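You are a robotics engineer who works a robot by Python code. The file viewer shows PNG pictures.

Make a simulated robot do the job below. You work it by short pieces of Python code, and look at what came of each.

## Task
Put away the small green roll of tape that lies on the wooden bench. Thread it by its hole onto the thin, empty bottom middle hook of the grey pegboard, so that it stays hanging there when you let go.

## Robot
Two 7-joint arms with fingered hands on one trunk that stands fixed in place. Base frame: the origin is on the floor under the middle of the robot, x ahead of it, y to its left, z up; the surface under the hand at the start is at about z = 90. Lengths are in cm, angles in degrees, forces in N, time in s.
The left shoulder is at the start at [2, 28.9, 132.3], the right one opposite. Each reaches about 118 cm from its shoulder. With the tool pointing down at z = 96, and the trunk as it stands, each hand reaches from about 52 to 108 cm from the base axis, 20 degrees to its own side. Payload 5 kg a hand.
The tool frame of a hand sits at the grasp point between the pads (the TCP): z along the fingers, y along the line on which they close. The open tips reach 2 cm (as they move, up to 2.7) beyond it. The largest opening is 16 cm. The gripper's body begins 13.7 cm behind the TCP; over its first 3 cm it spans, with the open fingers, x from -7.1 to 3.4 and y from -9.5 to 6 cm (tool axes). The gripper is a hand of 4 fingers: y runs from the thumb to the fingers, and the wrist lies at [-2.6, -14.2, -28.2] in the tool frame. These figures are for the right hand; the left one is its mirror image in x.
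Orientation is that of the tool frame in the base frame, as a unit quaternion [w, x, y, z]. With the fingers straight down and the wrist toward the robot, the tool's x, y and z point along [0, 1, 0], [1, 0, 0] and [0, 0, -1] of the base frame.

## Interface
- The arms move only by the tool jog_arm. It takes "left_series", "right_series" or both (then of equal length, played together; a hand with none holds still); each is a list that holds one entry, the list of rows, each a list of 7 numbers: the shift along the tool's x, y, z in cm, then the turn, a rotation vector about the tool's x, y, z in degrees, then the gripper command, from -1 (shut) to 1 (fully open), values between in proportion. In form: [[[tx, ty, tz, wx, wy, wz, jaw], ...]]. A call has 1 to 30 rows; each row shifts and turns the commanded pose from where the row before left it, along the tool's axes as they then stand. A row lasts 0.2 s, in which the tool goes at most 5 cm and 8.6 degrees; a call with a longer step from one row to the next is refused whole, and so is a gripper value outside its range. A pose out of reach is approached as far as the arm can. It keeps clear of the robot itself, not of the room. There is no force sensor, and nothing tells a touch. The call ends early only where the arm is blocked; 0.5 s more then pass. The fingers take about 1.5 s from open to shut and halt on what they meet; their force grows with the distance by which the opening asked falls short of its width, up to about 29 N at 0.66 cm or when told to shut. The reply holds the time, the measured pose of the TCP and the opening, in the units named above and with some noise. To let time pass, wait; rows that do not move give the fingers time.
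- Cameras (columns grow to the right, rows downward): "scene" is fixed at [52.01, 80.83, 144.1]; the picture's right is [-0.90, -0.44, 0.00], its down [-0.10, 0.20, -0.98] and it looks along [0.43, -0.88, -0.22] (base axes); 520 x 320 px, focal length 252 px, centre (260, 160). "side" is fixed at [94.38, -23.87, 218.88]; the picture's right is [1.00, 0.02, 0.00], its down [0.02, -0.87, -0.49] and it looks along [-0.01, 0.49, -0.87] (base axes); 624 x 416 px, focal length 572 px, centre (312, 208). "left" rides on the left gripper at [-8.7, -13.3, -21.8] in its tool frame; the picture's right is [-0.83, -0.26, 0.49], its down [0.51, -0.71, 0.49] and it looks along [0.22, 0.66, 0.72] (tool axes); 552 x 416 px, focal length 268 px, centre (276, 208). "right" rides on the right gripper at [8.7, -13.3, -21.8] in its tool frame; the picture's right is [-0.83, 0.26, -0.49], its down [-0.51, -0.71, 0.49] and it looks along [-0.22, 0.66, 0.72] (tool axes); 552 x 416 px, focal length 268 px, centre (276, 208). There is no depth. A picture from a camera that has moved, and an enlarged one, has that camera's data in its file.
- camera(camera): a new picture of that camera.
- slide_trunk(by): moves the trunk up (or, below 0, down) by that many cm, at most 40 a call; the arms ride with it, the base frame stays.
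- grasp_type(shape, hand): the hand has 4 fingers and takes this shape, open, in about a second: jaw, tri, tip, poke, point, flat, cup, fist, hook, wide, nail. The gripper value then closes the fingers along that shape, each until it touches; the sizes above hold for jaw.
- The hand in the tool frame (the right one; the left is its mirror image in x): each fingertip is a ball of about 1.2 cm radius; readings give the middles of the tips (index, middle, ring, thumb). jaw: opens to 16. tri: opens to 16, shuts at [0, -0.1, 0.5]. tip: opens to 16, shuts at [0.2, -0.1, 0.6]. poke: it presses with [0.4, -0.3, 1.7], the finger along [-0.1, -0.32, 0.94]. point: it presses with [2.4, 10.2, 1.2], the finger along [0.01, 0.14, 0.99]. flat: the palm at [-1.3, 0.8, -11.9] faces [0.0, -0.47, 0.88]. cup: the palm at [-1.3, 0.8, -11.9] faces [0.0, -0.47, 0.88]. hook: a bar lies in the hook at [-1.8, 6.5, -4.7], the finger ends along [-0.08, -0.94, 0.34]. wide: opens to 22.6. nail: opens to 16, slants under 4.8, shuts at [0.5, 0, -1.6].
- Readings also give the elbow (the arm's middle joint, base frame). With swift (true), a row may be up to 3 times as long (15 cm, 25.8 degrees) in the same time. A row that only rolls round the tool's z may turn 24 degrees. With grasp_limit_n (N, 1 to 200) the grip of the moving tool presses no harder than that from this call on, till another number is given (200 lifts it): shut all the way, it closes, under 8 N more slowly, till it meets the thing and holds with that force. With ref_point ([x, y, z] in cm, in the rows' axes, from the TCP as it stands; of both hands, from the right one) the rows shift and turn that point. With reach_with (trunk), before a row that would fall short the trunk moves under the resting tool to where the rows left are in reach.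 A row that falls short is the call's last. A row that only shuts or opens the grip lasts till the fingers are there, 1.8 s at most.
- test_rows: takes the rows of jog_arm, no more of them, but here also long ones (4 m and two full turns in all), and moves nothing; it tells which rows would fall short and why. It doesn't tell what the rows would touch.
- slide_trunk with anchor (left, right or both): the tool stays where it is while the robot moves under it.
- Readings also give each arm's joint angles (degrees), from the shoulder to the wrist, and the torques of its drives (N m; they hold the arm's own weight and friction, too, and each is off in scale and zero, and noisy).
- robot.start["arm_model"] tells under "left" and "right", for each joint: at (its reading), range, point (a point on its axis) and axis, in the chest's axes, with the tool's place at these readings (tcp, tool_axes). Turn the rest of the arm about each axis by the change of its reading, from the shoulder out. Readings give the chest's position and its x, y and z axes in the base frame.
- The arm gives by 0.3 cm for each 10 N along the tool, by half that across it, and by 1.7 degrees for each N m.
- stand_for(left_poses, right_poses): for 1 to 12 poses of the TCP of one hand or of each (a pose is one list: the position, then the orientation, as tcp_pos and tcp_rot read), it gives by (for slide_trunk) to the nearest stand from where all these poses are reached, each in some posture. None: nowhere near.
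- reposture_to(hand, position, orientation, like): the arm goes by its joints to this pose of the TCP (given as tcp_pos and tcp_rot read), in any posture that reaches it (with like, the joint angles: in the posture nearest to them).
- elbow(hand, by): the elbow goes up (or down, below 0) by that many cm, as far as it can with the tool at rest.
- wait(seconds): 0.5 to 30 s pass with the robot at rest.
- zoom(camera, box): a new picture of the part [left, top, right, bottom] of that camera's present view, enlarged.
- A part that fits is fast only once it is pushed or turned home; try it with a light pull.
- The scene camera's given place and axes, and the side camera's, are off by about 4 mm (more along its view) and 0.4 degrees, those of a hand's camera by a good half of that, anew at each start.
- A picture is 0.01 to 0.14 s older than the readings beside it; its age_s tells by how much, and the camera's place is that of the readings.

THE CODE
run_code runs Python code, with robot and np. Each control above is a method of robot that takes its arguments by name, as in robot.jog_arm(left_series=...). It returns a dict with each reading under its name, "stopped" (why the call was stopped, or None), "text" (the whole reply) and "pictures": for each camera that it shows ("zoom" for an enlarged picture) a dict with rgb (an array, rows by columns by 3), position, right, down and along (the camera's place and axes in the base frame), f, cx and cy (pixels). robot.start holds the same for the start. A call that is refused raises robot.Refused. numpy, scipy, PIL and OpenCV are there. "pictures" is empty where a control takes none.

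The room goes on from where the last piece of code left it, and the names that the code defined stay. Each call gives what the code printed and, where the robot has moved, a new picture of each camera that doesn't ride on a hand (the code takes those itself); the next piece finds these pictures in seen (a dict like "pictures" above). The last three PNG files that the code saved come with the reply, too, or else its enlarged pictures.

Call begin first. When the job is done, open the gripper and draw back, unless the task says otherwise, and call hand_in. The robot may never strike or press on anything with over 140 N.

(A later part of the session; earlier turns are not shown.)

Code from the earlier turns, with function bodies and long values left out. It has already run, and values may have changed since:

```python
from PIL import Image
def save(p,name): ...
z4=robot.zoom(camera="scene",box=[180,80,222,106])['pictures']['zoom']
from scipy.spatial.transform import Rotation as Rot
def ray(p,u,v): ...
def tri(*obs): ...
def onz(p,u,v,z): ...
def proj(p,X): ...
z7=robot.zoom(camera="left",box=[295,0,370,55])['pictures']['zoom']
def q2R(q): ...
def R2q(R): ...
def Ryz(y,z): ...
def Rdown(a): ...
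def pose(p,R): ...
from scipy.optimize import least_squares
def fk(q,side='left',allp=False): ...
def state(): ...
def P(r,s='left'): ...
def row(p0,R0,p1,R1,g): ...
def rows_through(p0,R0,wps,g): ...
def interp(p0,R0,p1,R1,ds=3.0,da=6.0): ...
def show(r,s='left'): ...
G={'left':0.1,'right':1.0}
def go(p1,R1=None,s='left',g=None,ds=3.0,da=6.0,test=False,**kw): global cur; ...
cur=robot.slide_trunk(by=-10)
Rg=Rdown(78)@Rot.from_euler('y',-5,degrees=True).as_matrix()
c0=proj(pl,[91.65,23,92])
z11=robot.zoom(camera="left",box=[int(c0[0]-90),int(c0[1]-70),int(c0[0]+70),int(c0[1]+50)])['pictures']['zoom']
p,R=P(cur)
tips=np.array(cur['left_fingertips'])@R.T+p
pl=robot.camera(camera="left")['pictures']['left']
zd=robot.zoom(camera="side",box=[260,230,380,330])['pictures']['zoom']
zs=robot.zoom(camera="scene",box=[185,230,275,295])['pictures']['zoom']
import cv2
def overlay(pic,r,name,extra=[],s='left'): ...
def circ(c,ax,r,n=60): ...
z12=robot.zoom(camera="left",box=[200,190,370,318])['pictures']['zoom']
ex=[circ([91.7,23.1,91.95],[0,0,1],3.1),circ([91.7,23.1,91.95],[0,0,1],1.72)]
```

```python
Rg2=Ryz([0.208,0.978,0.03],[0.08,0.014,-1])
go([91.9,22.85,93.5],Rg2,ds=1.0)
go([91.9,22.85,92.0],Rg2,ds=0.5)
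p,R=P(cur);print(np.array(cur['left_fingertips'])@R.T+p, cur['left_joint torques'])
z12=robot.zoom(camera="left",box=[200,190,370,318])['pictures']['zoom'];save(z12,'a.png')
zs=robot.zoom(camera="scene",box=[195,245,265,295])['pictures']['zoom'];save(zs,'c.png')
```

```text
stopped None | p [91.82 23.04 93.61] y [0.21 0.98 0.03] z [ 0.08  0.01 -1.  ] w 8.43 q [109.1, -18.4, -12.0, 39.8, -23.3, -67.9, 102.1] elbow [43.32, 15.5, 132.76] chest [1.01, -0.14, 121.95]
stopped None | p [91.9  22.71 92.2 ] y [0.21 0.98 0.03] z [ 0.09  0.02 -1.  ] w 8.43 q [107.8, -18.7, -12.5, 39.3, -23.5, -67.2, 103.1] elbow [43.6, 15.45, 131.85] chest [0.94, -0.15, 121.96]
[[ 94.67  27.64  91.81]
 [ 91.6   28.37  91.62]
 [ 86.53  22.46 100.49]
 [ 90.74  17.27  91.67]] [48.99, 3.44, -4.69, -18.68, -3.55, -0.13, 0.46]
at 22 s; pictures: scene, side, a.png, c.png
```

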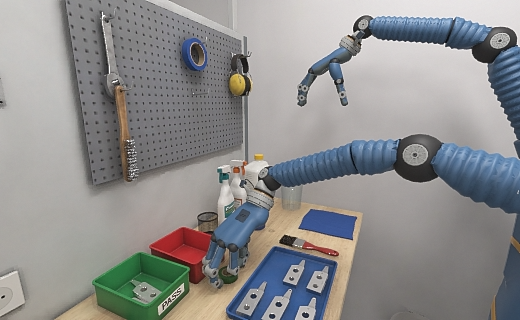

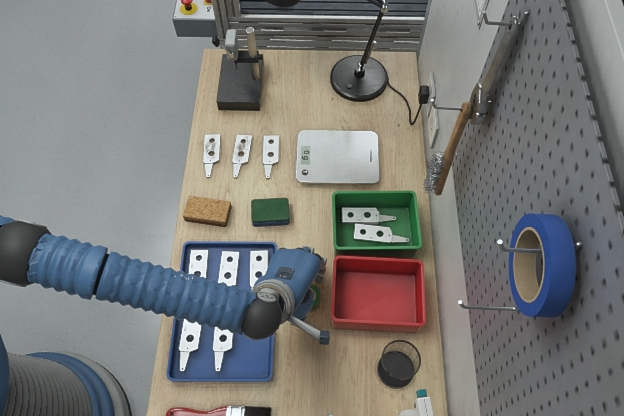

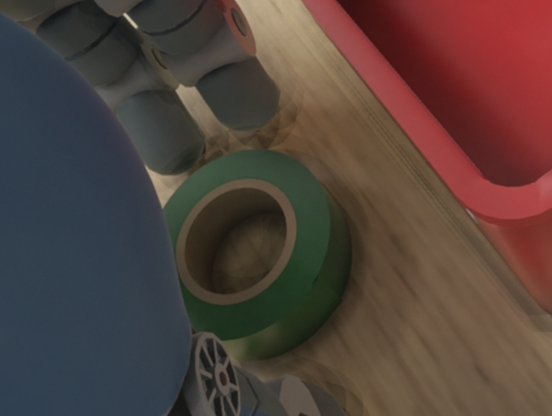

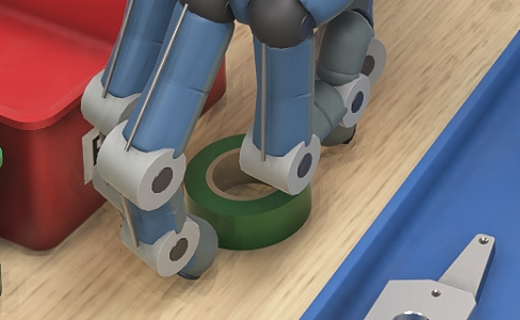

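```python
def rel(d,s='left',g=None,n=1,rot=None,**kw):
    global cur
    p,R=P(cur,s)
    if g is not None:G[s]=g
    R1=R if rot is None else Rot.from_rotvec(np.radians(rot)).as_matrix()@R
    wps=interp(p,R,p+np.array(d,float),R1,ds=max(np.linalg.norm(d)/n,1e-3)+1e-6)
    cur=robot.jog_arm(**{s+'_series':[rows_through(p,R,wps,G[s])]},**kw);show(cur,s);return cur
rel([0,0.1,-0.3]);print(cur['left_joint torques'])
cur=robot.wait(seconds=0.5);show(cur);print(cur['left_joint torques'])
G['left']=-1
cur=robot.jog_arm(left_series=[[[0,0,0,0,0,0,-0.15],[0,0,0,0,0,0,-1],[0,0,0,0,0,0,-1]]],grasp_limit_n=10);show(cur);print(cur['left_fingertips'],cur['left_joint torques'])
z12=robot.zoom(camera="left",box=[200,190,370,318])['pictures']['zoom'];save(z12,'a.png')
zs=robot.zoom(camera="scene",box=[195,245,265,295])['pictures']['zoom'];save(zs,'c.png')
```

```text
stopped None | p [91.94 22.77 92.27] y [0.21 0.98 0.02] z [ 0.08  0.01 -1.  ] w 8.46 q [107.4, -18.2, -12.2, 38.3, -23.2, -67.8, 102.3] elbow [43.8, 15.45, 131.51] chest [1.03, -0.12, 122.0]
[44.8, 3.23, -3.81, -17.13, -3.14, -0.14, 0.38]
stopped None | p [91.93 22.77 92.24] y [0.21 0.98 0.02] z [ 0.08  0.01 -1.  ] w 8.45 q [107.4, -18.2, -12.2, 38.4, -23.2, -67.7, 102.3] elbow [43.53, 15.75, 131.69] chest [1.03, -0.13, 122.0]
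[45.75, 2.52, -4.03, -16.85, -3.25, 0.05, 0.39]
stopped None | p [91.94 22.76 92.23] y [0.21 0.98 0.02] z [ 0.08  0.01 -1.  ] w 6.27 q [107.4, -18.2, -12.2, 38.4, -23.2, -67.7, 102.3] elbow [44.02, 15.76, 131.51] chest [1.04, -0.13, 122.0]
[[-1.65, 3.47, 0.64], [1.52, 3.85, 0.58], [4.51, -1.09, -8.72], [-0.07, -5.5, 0.52]] [45.39, 2.78, -4.28, -16.99, -3.33, -0.2, 0.42]
at 25 s; pictures: scene, side, a.png, c.png
```

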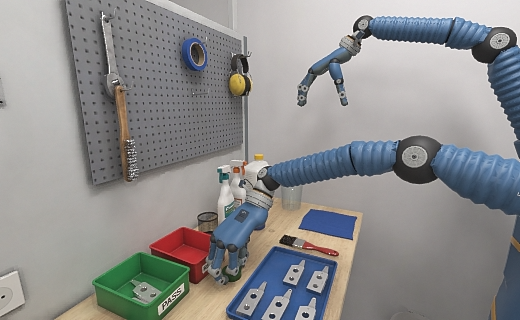

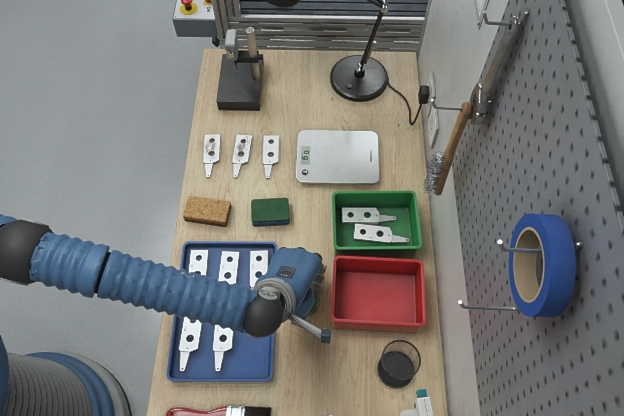

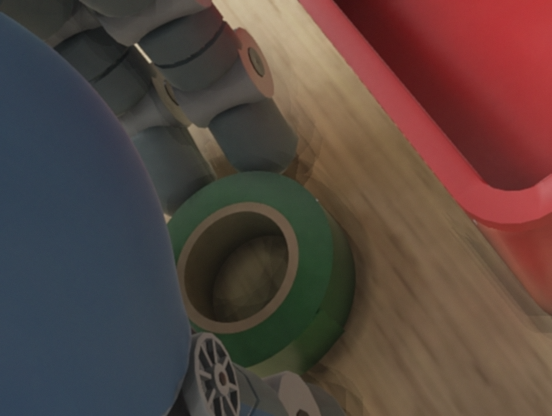

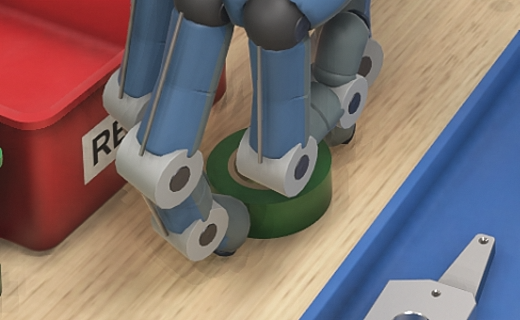

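```python
rel([0,0,1.2],n=3)
print(cur['left_fingertips'])
rel([0,0,3],n=4)
print(cur['left_fingertips'])
z12=robot.zoom(camera="left",box=[200,190,370,318])['pictures']['zoom'];save(z12,'a.png')
zs=robot.zoom(camera="scene",box=[195,235,265,285])['pictures']['zoom'];save(zs,'c.png')
```

```text
stopped None | p [91.87 22.82 93.03] y [0.21 0.98 0.03] z [ 0.08  0.02 -1.  ] w 4.51 q [108.2, -18.7, -12.5, 39.1, -23.3, -68.0, 102.4] elbow [43.4, 15.46, 132.34] chest [1.17, -0.15, 121.91]
[[-1.59, 2.29, 0.72], [1.48, 2.82, 0.55], [4.49, -0.95, -10.09], [-0.01, -5.27, 0.49]]
stopped None | p [91.72 22.89 95.78] y [0.21 0.98 0.03] z [ 0.08  0.02 -1.  ] w 4.51 q [110.5, -18.6, -12.2, 39.6, -22.7, -69.2, 101.1] elbow [43.12, 15.28, 133.71] chest [1.15, -0.14, 121.92]
[[-1.59, 2.29, 0.72], [1.48, 2.82, 0.55], [4.44, -0.67, -10.32], [-0.01, -5.27, 0.49]]
at 28 s; pictures: scene, side, a.png, c.png
```

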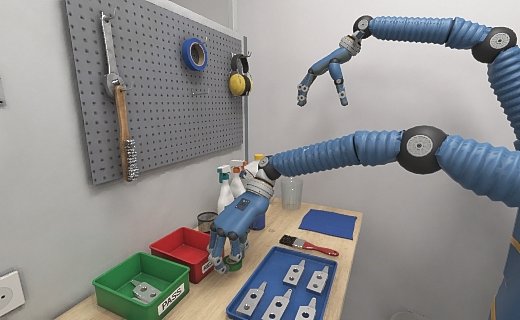

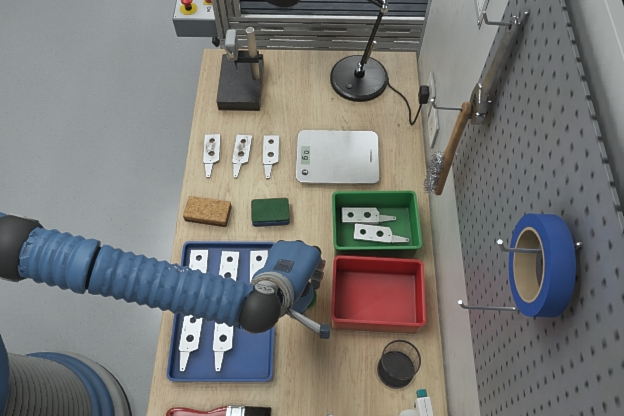

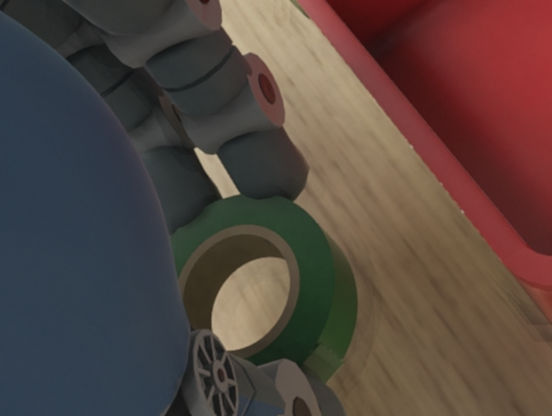

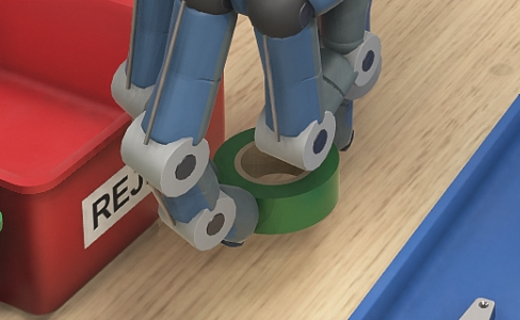

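```python
go([90.5,22.9,108],ds=2)
go([82,22,120],Rdown(40),ds=2,da=4)
print(cur['left_fingertips'])
go([80,20,124],Rdown(0),ds=2,da=5)
cur=robot.slide_trunk(by=25);show(cur);print(cur['left_fingertips'])
Rh=Ryz([0,-1,0],[1,0,0])
p0,R0=P(cur)
wps=[([92,10,146],Ryz([0.6,-0.7,0.4],[0.6,0,-0.8])),([100,4,148],Rh),([108,1,148],Rh),([114,0.2,148],Rh),([115,0.2,148],Rh),([115.5,0.2,148],Rh)]
print(robot.test_rows(left_series=[rows_through(p0,R0,wps,-1)])['text'])
```

```text
stopped None | p [ 90.58  22.9  108.13] y [0.21 0.98 0.03] z [ 0.08  0.02 -1.  ] w 4.51 q [119.4, -18.4, -11.4, 39.7, -20.7, -75.7, 95.2] elbow [40.96, 15.59, 140.07] chest [1.13, -0.14, 121.92]
stopped None | p [ 81.73  21.89 119.78] y [0.77 0.64 0.  ] z [ 0.  0. -1.] w 4.46 q [148.0, -7.6, 8.6, 75.4, -34.6, -51.9, 68.8] elbow [28.18, 22.37, 157.83] chest [0.88, -0.07, 122.32]
[[-1.59, 2.29, 0.72], [1.48, 2.82, 0.55], [4.53, -0.57, -10.28], [-0.01, -5.27, 0.49]]
stopped None | p [ 80.12  20.3  123.98] y [ 1. -0. -0.] z [-0. -0. -1.] w 4.46 q [150.6, 12.3, 24.4, 80.9, -41.8, -43.0, 32.2] elbow [26.49, 37.18, 159.14] chest [1.01, -0.05, 122.32]
stopped None | p [ 80.28  20.2  148.92] y [1. 0. 0.] z [ 0.   -0.01 -1.  ] w 4.46 q [151.0, 12.3, 24.2, 81.2, -41.5, -42.8, 32.3] elbow [25.87, 37.13, 184.0] chest [1.2, -0.03, 147.13]
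[[-1.55, 2.25, 0.62], [1.48, 2.82, 0.55], [4.53, -0.57, -10.28], [-0.01, -5.27, 0.49]]
every row is in reach
left fingertips at the last pose, as now bent (base frame): [[116.1, -2.0, 146.5], [116.1, -2.5, 149.5], [105.2, 0.8, 152.5], [116.0, 5.6, 148.1]]
at 39 s; pictures: scene, side
```

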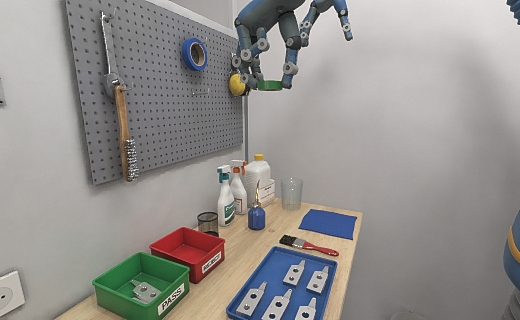

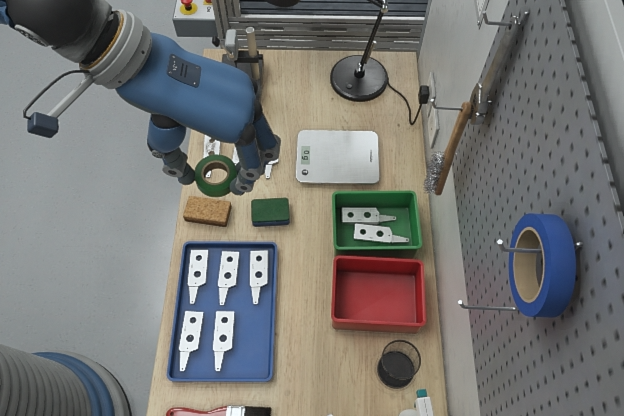

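```python
za=robot.zoom(camera="scene",box=[235,55,310,105])['pictures']['zoom'];save(za,'a.png')
zb=robot.zoom(camera="side",box=[165,135,280,215])['pictures']['zoom'];save(zb,'b.png')
zc=robot.zoom(camera="left",box=[215,215,345,325])['pictures']['zoom'];save(zc,'c.png')
r_hold=cur
```

```text
at 39 s; pictures: a.png, b.png, c.png
```

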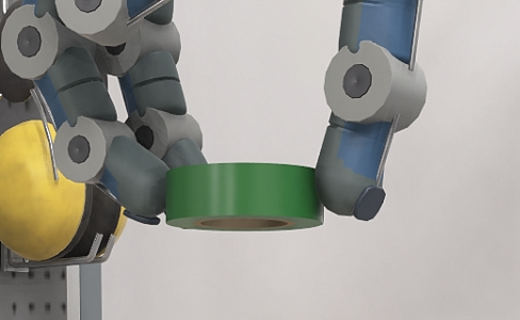

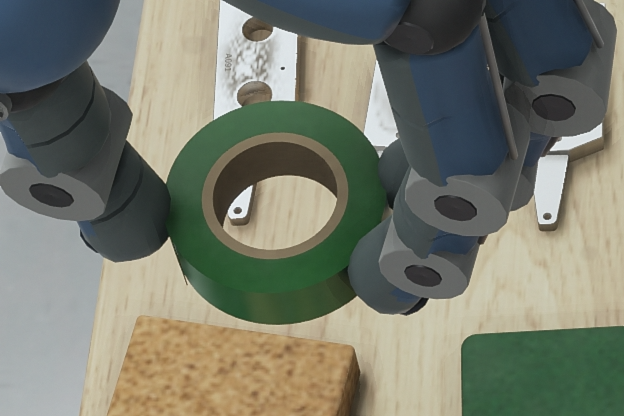

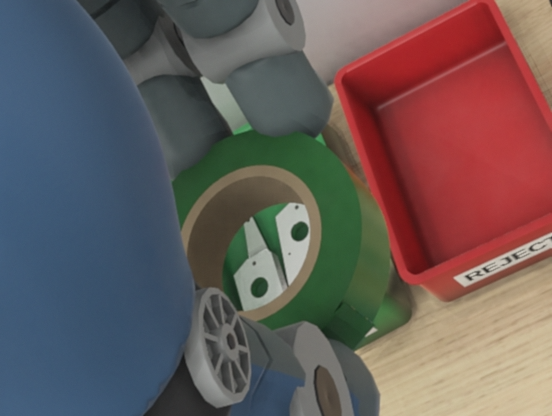

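```python
RO,RC,RI,H=3.1,1.98,1.72,1.92
def cdist(pic,c,ax,r,uv):
    U=proj(pic,circ(c,ax,r,720));d=np.linalg.norm(U-np.array(uv),axis=1);i=d.argmin()
    t=U[(i+1)%720]-U[i-1];t/=np.linalg.norm(t);e=np.array(uv)-U[i];return e[0]*t[1]-e[1]*t[0]
p,R=P(r_hold)
obs=[(zb,-1,RC,[(203,196),(349,196),(277,132),(275,259)]),(zb,-1,RO,[(277,100),(167,196),(275,291)]),(zb,1,RO,[(275,323)]),(zb,1,RI,[(277,175)]),
     (za,1,RO,[(166,222),(324,222),(245,231),(245,216)]),(za,-1,RO,[(245,163)]),(za,1,RI,[(200,223),(290,223)])]
def res(x):
    c=p+R@x[:3];ax=R@np.array([x[3],x[4],1]);ax/=np.linalg.norm(ax)
    return [cdist(pic,c+ax*s*H/2,ax,r,uv) for pic,s,r,L in obs for uv in L]
f=least_squares(res,[0.6,-1.2,1.0,0,0],diff_step=None,loss='soft_l1');print(f.x,f.fun)
overlay(za,r_hold,'a.png');overlay(zb,r_hold,'b.png')
go([92,10,146],Ryz([0.6,-0.7,0.4],[0.6,0,-0.8]),ds=2,da=4)
go([101,2,148],Rh,ds=2,da=4)
print(cur['left_fingertips'])
pl=robot.camera(camera="left")['pictures']['left'];save(pl,'c.png')
```

```text
[ 0.26 -0.68  0.5   0.03 -0.07] [  0.58   1.22   0.68   3.68  -1.03  -4.46   0.01  -1.63   1.61  -0.88
 -16.58   0.76   0.62   0.45   0.16 -17.5 ]
stopped None | p [ 92.09  10.14 145.97] y [ 0.57 -0.7   0.43] z [ 0.6  0.  -0.8] w 4.54 q [143.4, 7.7, 18.2, 86.2, -63.4, 9.3, 14.1] elbow [30.98, 33.61, 181.14] chest [1.11, -0.07, 147.17]
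stopped None | p [100.95   1.68 147.96] y [ 0. -1. -0.] z [ 1.  0. -0.] w 4.54 q [132.0, -12.1, 1.5, 79.3, -37.0, 48.1, -55.8] elbow [36.78, 19.65, 173.9] chest [1.36, -0.24, 147.29]
[[-1.57, 2.29, 0.67], [1.64, 2.72, 0.63], [4.54, -0.54, -10.41], [0.1, -5.26, 0.4]]
at 47 s; pictures: scene, side, a.png, b.png, c.png
```

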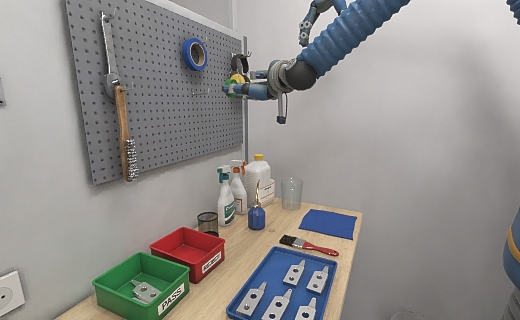

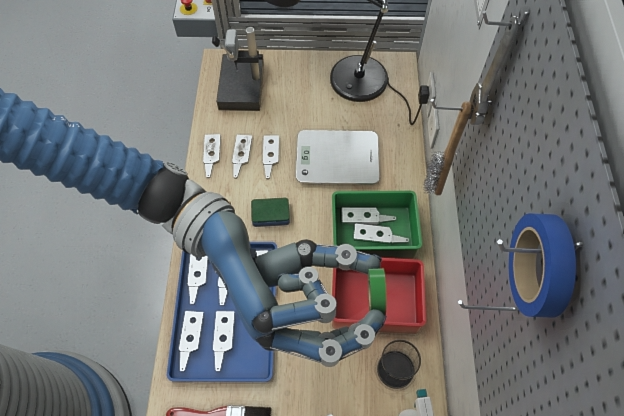

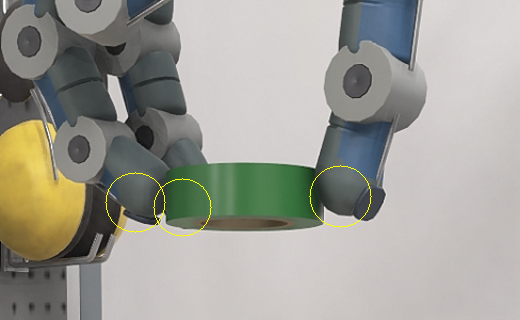

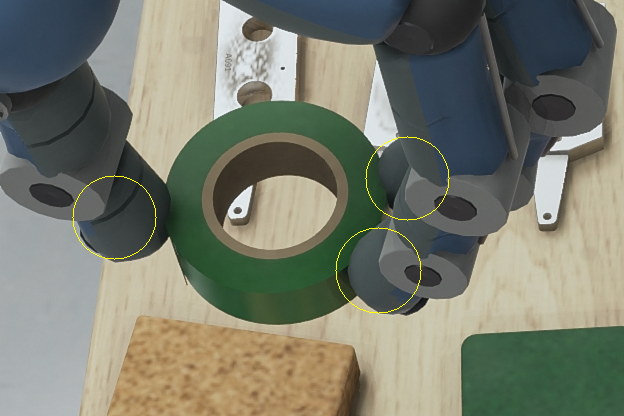

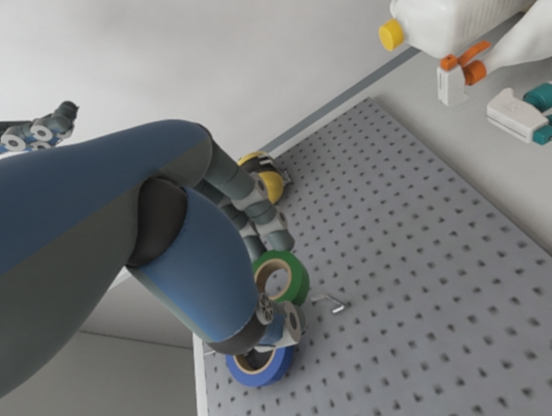

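```python
zh1=robot.zoom(camera="left",box=[285,270,365,330])['pictures']['zoom'];save(zh1,'d.png')
go([107.5,0.4,148.2],Rh,ds=1.5)
r1=cur
za=robot.zoom(camera="scene",box=[184,72,244,109])['pictures']['zoom'];save(za,'a.png')
zb=robot.zoom(camera="side",box=[395,255,530,345])['pictures']['zoom'];save(zb,'b.png')
zc=robot.zoom(camera="left",box=[235,235,355,325])['pictures']['zoom'];save(zc,'c.png')
```

```text
stopped None | p [107.42   0.5  148.4 ] y [-0. -1. -0.] z [ 1.   -0.    0.01] w 4.54 q [123.5, -11.6, 0.5, 62.2, -43.2, 41.7, -48.6] elbow [40.32, 19.97, 168.45] chest [1.37, -0.23, 147.29]
at 49 s; pictures: scene, side, a.png, b.png, c.png
```

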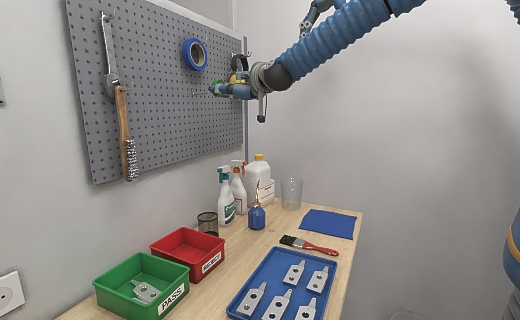

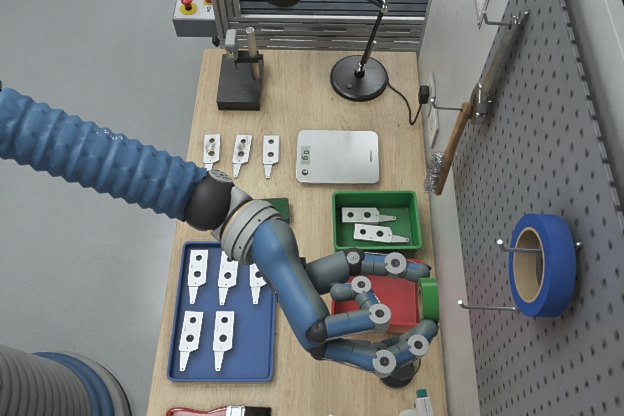

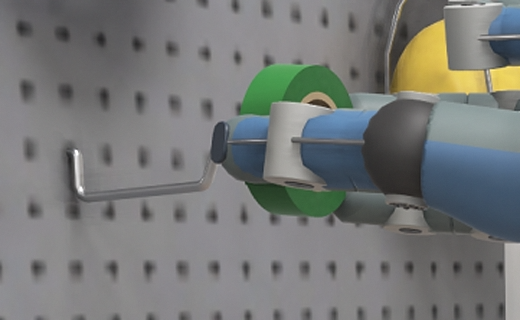

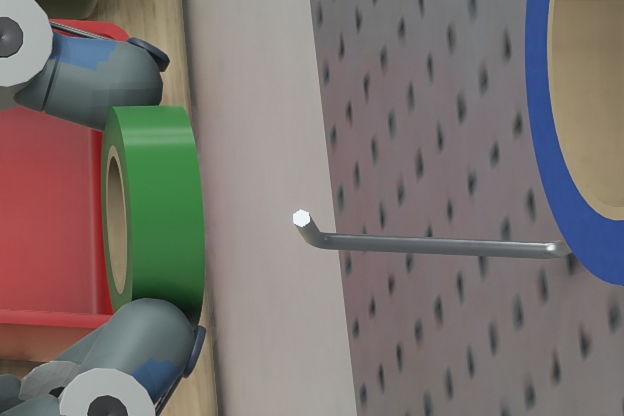

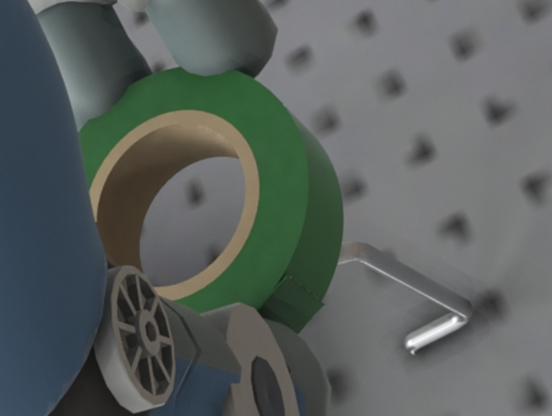

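View /workdir/runs/start0/d.png

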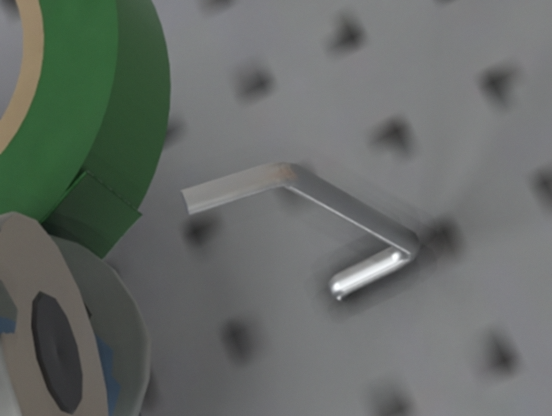

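```python
def fitroll(obs,c0):
    def res(x):
        ax=np.array([1,x[3],x[4]]);ax/=np.linalg.norm(ax)
        return [cdist(pic,x[:3]+ax*s*H/2,ax,r,uv) for pic,s,r,L in obs for uv in L]
    f=least_squares(res,list(c0)+[0,0],loss='soft_l1',x_scale=[1,1,1,.1,.1]);return f
obs=[(zb,-1,RC,[(114,146),(120,293),(106,215),(132,220)]),(zb,-1,RI,[(126,225)]),(zb,-1,RO,[(101,190),(116,107)]),(zb,1,RO,[(204,235),(183,106)]),
     (za,-1,RO,[(316,65),(320,216)]),(za,1,RO,[(280,64),(242,110)]),(za,-1,RC,[(317,92)])]
f=fitroll(obs,[108.5,1.5,149]);print(f.x,f.fun)
print('hook',tri((z4,362,104),(zb,301,217))[0],tri((za,205,185),(zb,318,240))[0],tri((za,81,196),(zb,555,250))[0])
obs3=[(zc,-1,RC,[(190,110),(259,190),(170,300),(95,180),(228,270)]),(zc,-1,RO,[(308,185),(180,68),(280,275)]),(zc,1,RO,[(344,215)]),(zc,1,RI,[(139,245),(215,157),(160,190)])]
f3=fitroll(obs3,[108.5,1.5,149]);print('hand cam only',f3.x,f3.fun)
print('hook by left cam',tri((zh1,186,202),(z7,350,212)),tri((zh1,287,173),(z7,354,260),(zc,354,251)),tri((zh1,412,247),(z7,260,205),(zc,467,313)))
def rollpts(x):
    ax=np.array([1,x[3],x[4]]);ax/=np.linalg.norm(ax)
    return [circ(x[:3]+ax*s*H/2,ax,r) for s in(-1,1) for r in (RO,RI)]
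overlay(za,r1,'a.png',rollpts(f.x));overlay(zb,r1,'b.png',rollpts(f.x));overlay(zc,r1,'c.png',rollpts(f3.x))
```

```text
[108.6    1.14 149.74   0.     0.04] [  1.01   0.26   0.29   5.49   0.76  -0.22   0.34  -2.68  -0.02  -0.65
   2.98   0.63 -11.21   0.85]
hook [112.56   1.16 149.77] [113.44   1.14 147.99] [120.25   1.17 147.59]
hand cam only [107.81   1.8  148.98   0.01   0.06] [ 2.89  2.15  0.24  0.11  3.35 -1.04 -1.84 -3.74  0.3   0.69  0.42 -0.21]
hook by left cam (array([112.59,   1.61, 149.14]), array([0.03, 0.03])) (array([113.61,   1.57, 147.42]), array([0.09, 0.05, 0.08])) (array([120.79,   1.54, 147.03]), array([0.07, 0.06, 0.03]))
at 49 s; pictures: a.png, b.png, c.png
```

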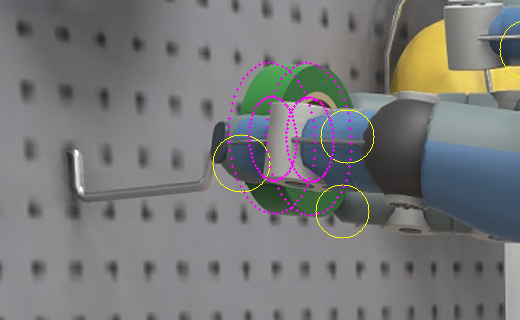

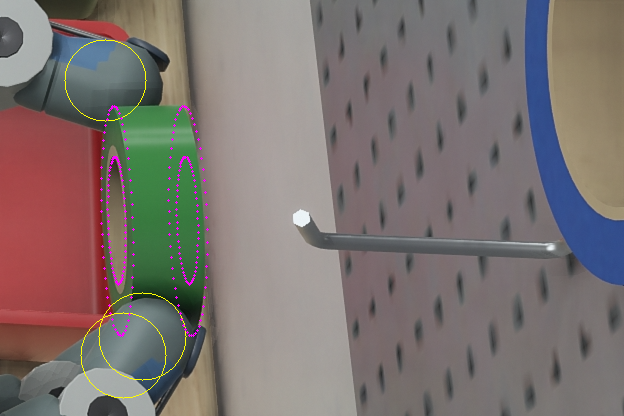

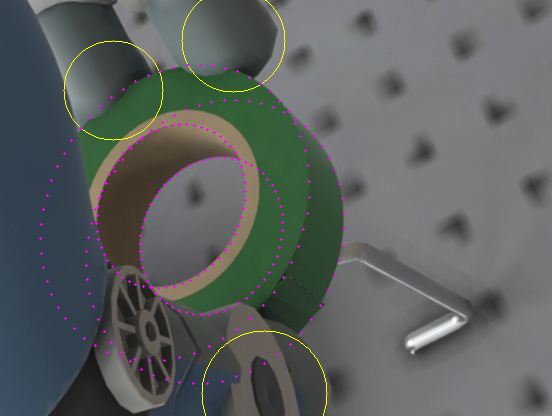

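```python
def look(names=('a.png','b.png','c.png')):
    global za,zb,zc
    za=robot.zoom(camera="scene",box=[180,74,236,109])['pictures']['zoom'];save(za,names[0])
    zb=robot.zoom(camera="side",box=[415,262,535,342])['pictures']['zoom'];save(zb,names[1])
    zc=robot.zoom(camera="left",box=[235,235,355,325])['pictures']['zoom'];save(zc,names[2])
rel([1.0,0,-0.8],n=2)
rel([1.5,0,0],n=3)
look()
```

```text
stopped None | p [108.41   0.55 147.57] y [-0. -1. -0.] z [ 1.   -0.    0.01] w 4.54 q [121.6, -11.4, 0.3, 59.4, -44.1, 41.0, -47.7] elbow [41.09, 20.05, 167.34] chest [1.35, -0.23, 147.14]
stopped None | p [109.84   0.47 147.48] y [-0. -1. -0.] z [ 1.   -0.    0.01] w 4.54 q [119.2, -11.2, -0.1, 54.7, -46.4, 39.3, -44.9] elbow [42.13, 20.32, 165.88] chest [1.34, -0.22, 147.14]
at 51 s; pictures: scene, side, a.png, b.png, c.png
```

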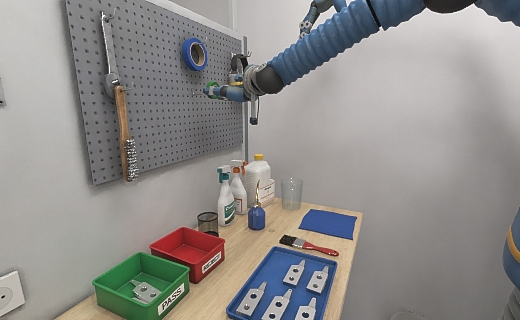

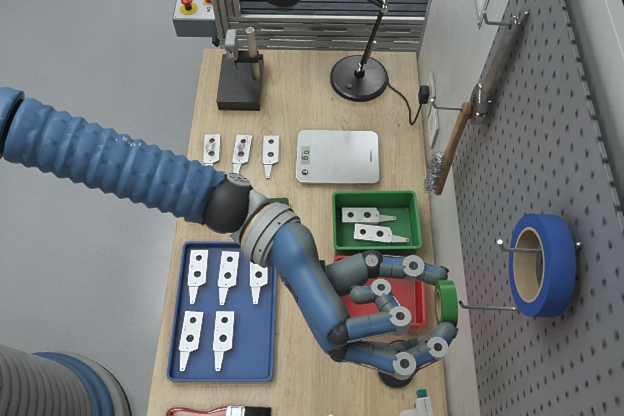

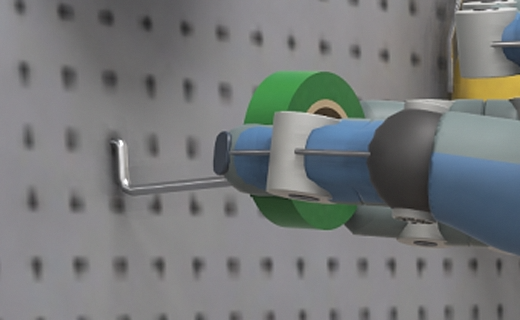

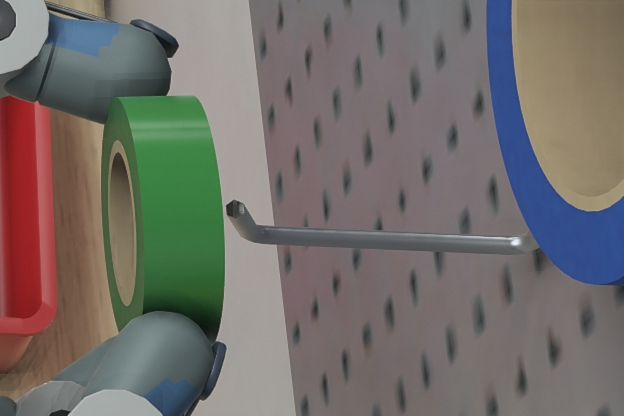

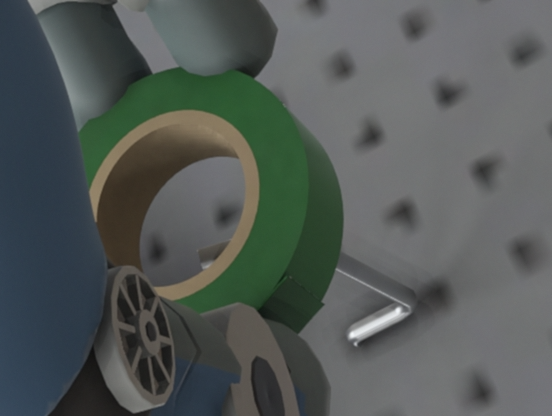

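```python
rel([1.0,0,0.1],n=4)
rel([1.2,0,-0.1],n=4);print(cur['left_fingertips'],cur['left_joint torques'])
look()
```

```text
stopped None | p [111.04   0.61 147.47] y [-0. -1. -0.] z [ 1.   -0.    0.01] w 4.54 q [117.2, -11.0, -0.6, 50.7, -48.6, 38.0, -42.3] elbow [42.8, 20.41, 164.33] chest [1.37, -0.23, 147.14]
stopped None | p [112.14   0.4  147.22] y [-0. -1. -0.] z [ 1. -0.  0.] w 4.54 q [114.9, -11.0, -1.1, 46.2, -50.8, 36.6, -39.4] elbow [43.18, 20.55, 162.57] chest [1.38, -0.23, 147.14]
[[-1.57, 2.29, 0.67], [1.64, 2.72, 0.63], [4.54, -0.54, -10.41], [0.1, -5.26, 0.4]] [54.69, 5.67, 2.94, -25.25, 2.01, 3.55, 0.57]
at 54 s; pictures: scene, side, a.png, b.png, c.png
```

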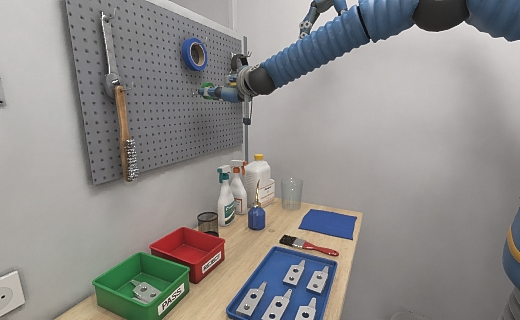

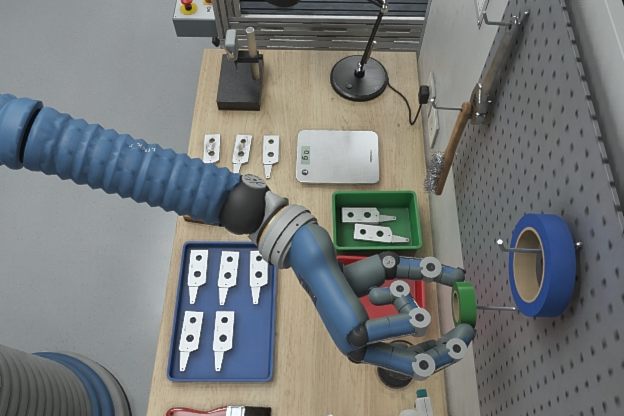

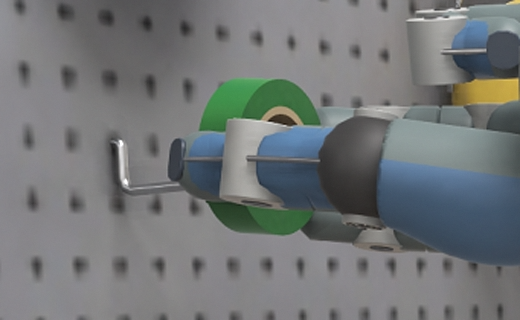

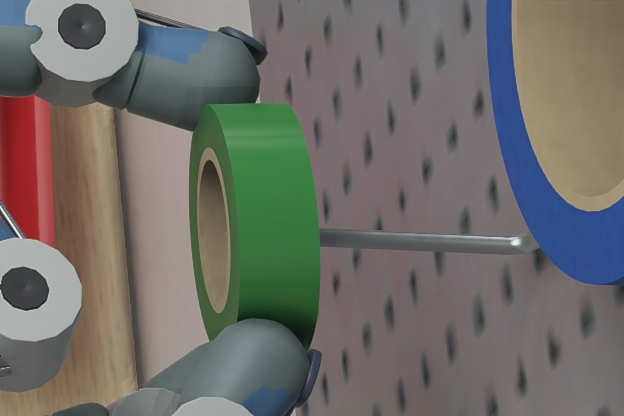

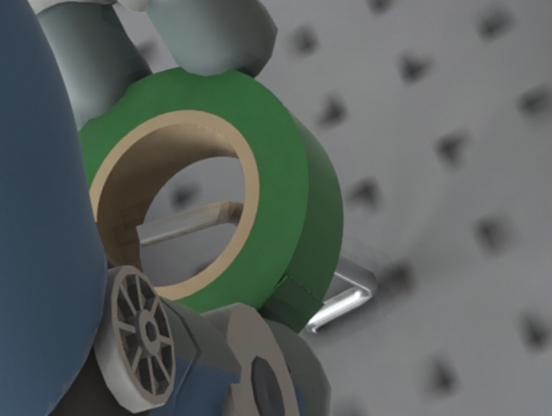

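```python
rel([1.5,0,0.05],n=5)
rel([1.4,0,-0.5],n=5);print(cur['left_fingertips'],cur['left_joint torques'])
look()
```

```text
stopped None | p [113.61   0.43 147.44] y [-0. -1. -0.] z [ 1.   -0.    0.01] w 4.54 q [111.7, -10.8, -2.1, 39.4, -54.7, 34.8, -34.2] elbow [44.2, 20.53, 160.3] chest [1.38, -0.23, 147.14]
stopped None | p [114.99   0.44 147.1 ] y [-0.01 -1.   -0.01] z [ 1.   -0.01 -0.  ] w 4.54 q [107.5, -10.8, -4.0, 31.4, -59.5, 33.0, -27.4] elbow [44.94, 20.71, 157.4] chest [1.38, -0.23, 147.23]
[[-1.57, 2.29, 0.67], [1.64, 2.72, 0.63], [4.54, -0.54, -10.41], [0.1, -5.26, 0.4]] [56.94, 3.98, 3.31, -25.34, 2.08, 2.62, 0.56]
at 57 s; pictures: scene, side, a.png, b.png, c.png
```

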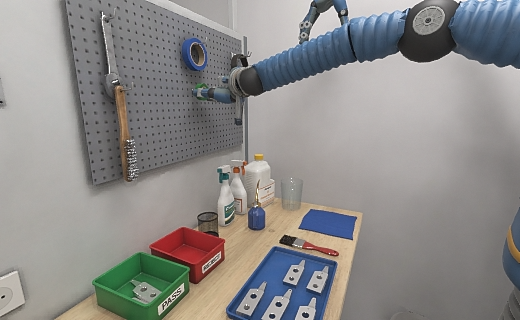

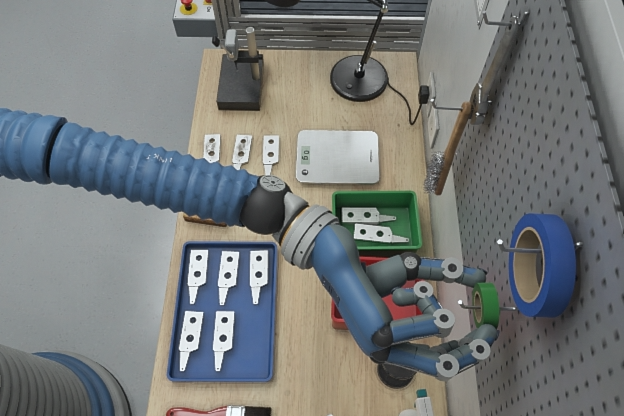

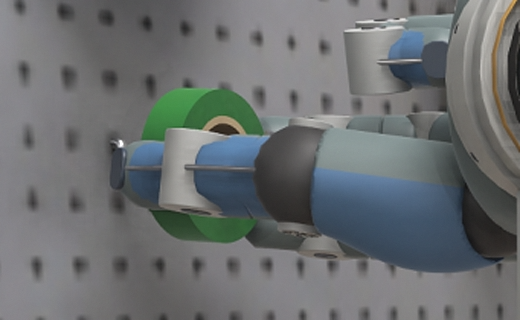

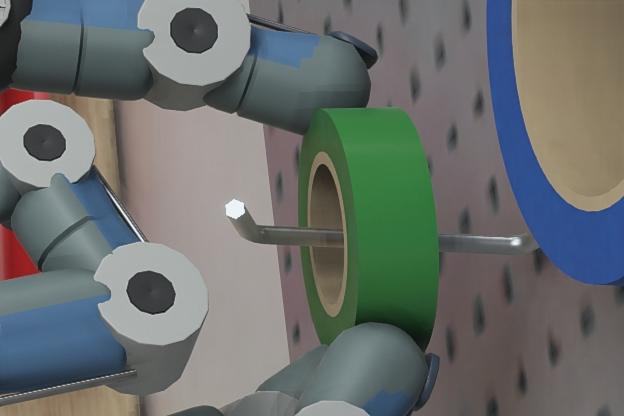

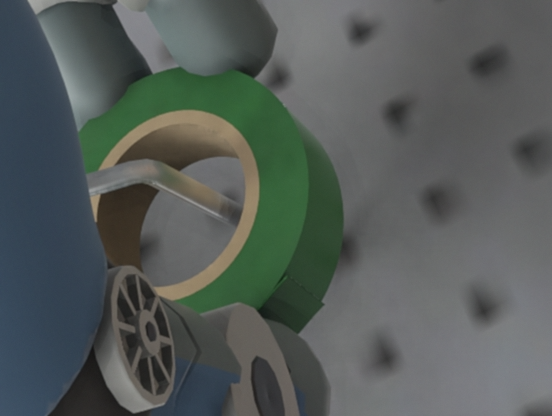

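```python
print('ring PIP',onz(zb,150,292,153.7),onz(zb,208,292,153.7),'DIP',onz(zb,45,142,153.7))
rel([0.1,0,-1.0],n=4)
rel([0,0,-0.8],n=4);print(cur['left_fingertips'],cur['left_joint torques'])
look()
```

```text
ring PIP [109.53  -2.19 153.7 ] [110.84  -2.17 153.7 ] DIP [107.42   1.37 153.7 ]
stopped None | p [115.27   0.44 146.31] y [-0.01 -1.   -0.  ] z [ 1.   -0.01  0.  ] w 4.54 q [106.2, -10.7, -4.1, 30.0, -59.5, 32.9, -27.5] elbow [45.26, 21.03, 156.48] chest [1.36, -0.23, 147.23]
stopped None | p [115.13   0.59 145.47] y [-0. -1. -0.] z [ 1. -0.  0.] w 4.54 q [105.9, -10.7, -3.7, 30.6, -58.6, 33.2, -29.0] elbow [45.45, 20.69, 156.07] chest [1.36, -0.23, 147.23]
[[-1.57, 2.29, 0.67], [1.64, 2.72, 0.63], [4.54, -0.54, -10.41], [0.1, -5.26, 0.4]] [57.37, 2.95, 2.85, -25.07, 1.93, 2.59, 0.61]
at 61 s; pictures: scene, side, a.png, b.png, c.png
```

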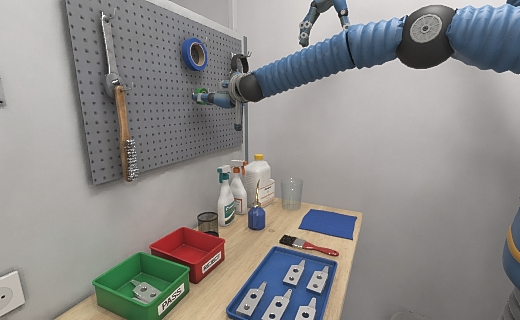

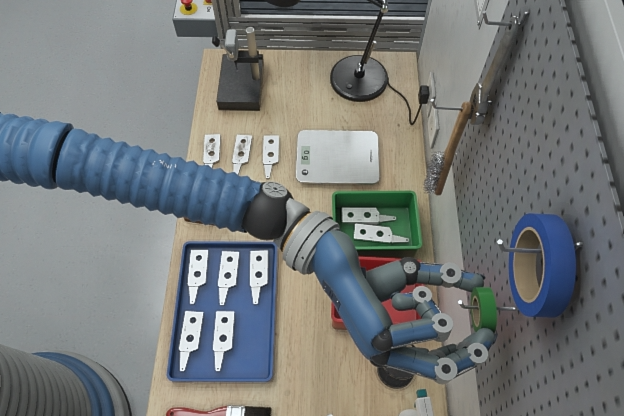

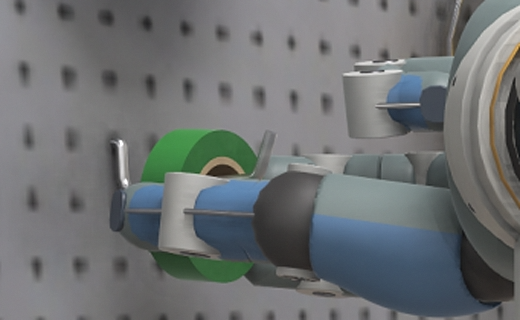

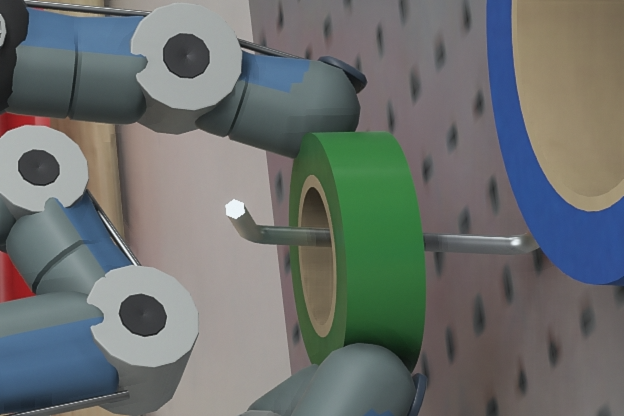

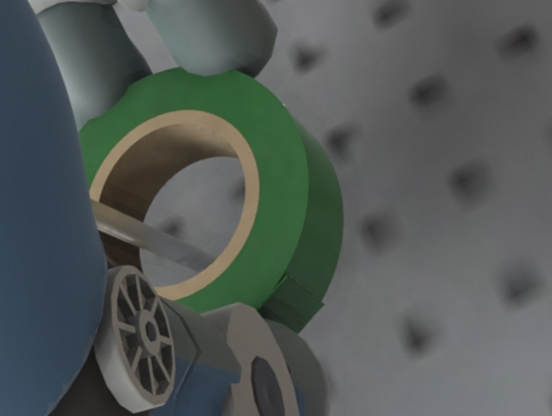

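```python
rel([0,-0.05,-0.35],n=2)
rows=[[0,0,0,0,0,0,g] for g in [-0.45,-0.4,-0.35,-0.3,-0.25,-0.2,-0.1,0,0.1,0.2,0.3,0.3]]
G['left']=0.3
cur=robot.jog_arm(left_series=[rows]);show(cur);print(cur['left_fingertips'])
cur=robot.wait(seconds=1.0)
look()
```

```text
stopped None | p [115.19   0.52 144.91] y [-0.01 -1.   -0.01] z [ 1.   -0.01  0.  ] w 4.54 q [105.6, -10.6, -3.7, 30.6, -58.3, 33.3, -29.5] elbow [45.43, 20.7, 155.91] chest [1.33, -0.23, 147.23]
stopped None | p [115.21   0.67 144.91] y [-0.01 -1.   -0.  ] z [ 1.   -0.01  0.  ] w 10.13 q [105.6, -10.6, -3.7, 30.6, -58.3, 33.3, -29.6] elbow [45.32, 21.09, 155.67] chest [1.36, -0.23, 147.23]
[[-1.48, 6.41, 0.6], [1.5, 6.34, 0.59], [4.5, -1.1, -8.66], [0.01, -6.59, 0.49]]
at 67 s; pictures: scene, side, a.png, b.png, c.png
```

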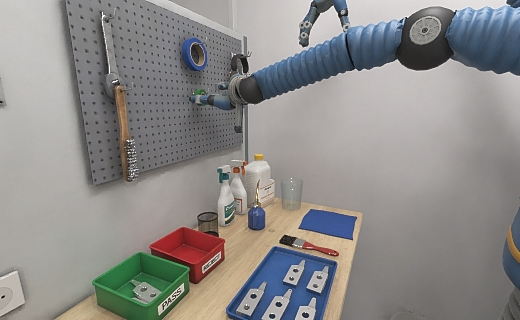

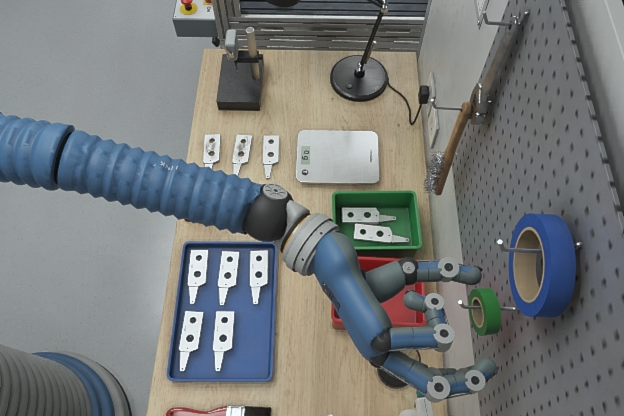

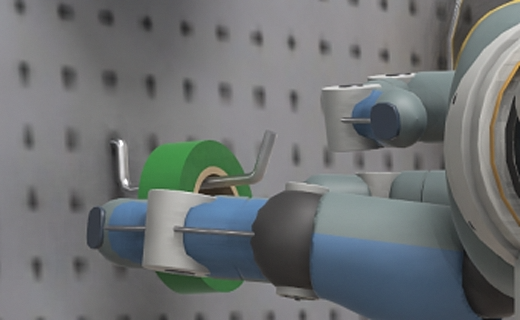

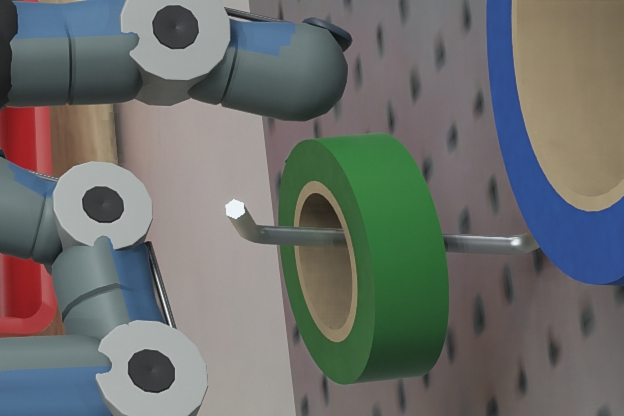

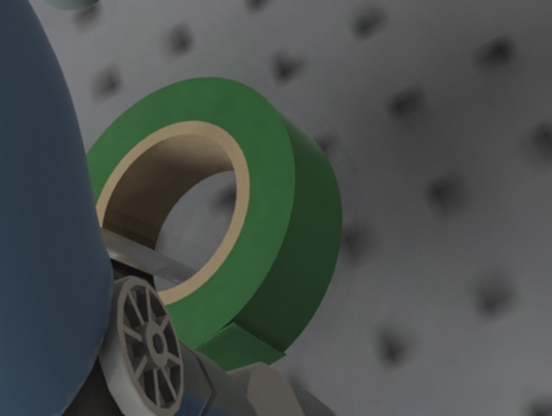

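```python
G['left']=0.55
cur=robot.jog_arm(left_series=[[[0,0,0,0,0,0,0.55]]])
rel([-7,0,0],n=8)
rel([-13,5,0],n=7,g=1.0)
cur=robot.wait(seconds=5)
za=robot.zoom(camera="scene",box=[180,74,236,109])['pictures']['zoom']
zb1=robot.zoom(camera="side",box=[415,262,535,342])['pictures']['zoom']
cur=robot.wait(seconds=10)
zb=robot.zoom(camera="side",box=[415,262,535,342])['pictures']['zoom']
za=robot.zoom(camera="scene",box=[160,30,270,115])['pictures']['zoom']
save(za,'a.png');save(zb1,'b.png');save(zb,'c.png')
```

```text
stopped None | p [108.14   0.52 144.98] y [-0.01 -1.   -0.  ] z [ 1.   -0.01  0.  ] w 12.12 q [120.2, -10.2, 2.8, 60.2, -43.6, 41.2, -51.7] elbow [41.87, 20.76, 166.45] chest [1.41, -0.23, 147.1]
stopped None | p [ 95.1    5.23 144.73] y [-0.01 -1.   -0.  ] z [ 1.   -0.01  0.  ] w 15.3 q [135.3, -8.2, 3.2, 92.8, -35.9, 56.2, -64.3] elbow [35.62, 22.48, 176.29] chest [1.29, -0.16, 147.25]
at 88 s; pictures: scene, side, a.png, b.png, c.png
```

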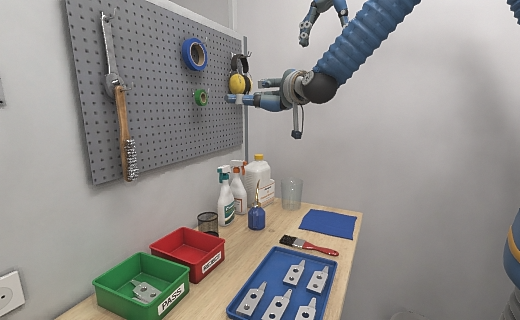

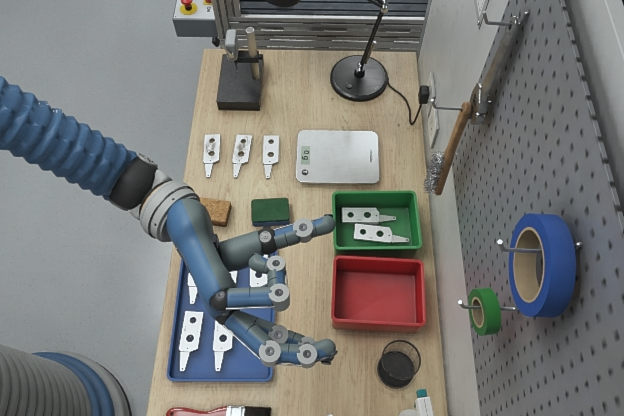

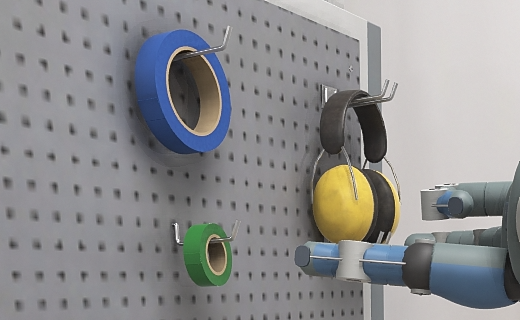

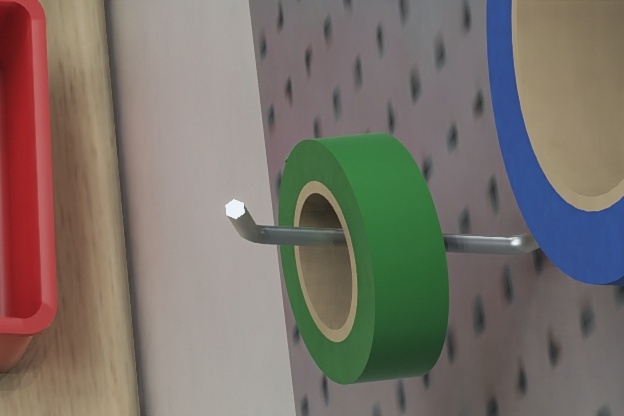

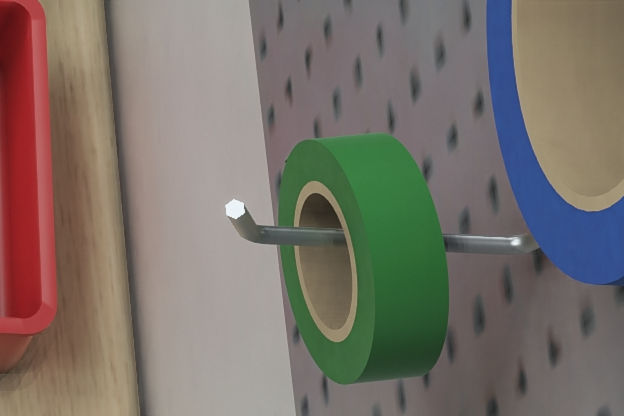

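Request:
hand_in()

```text
Handed in.
```

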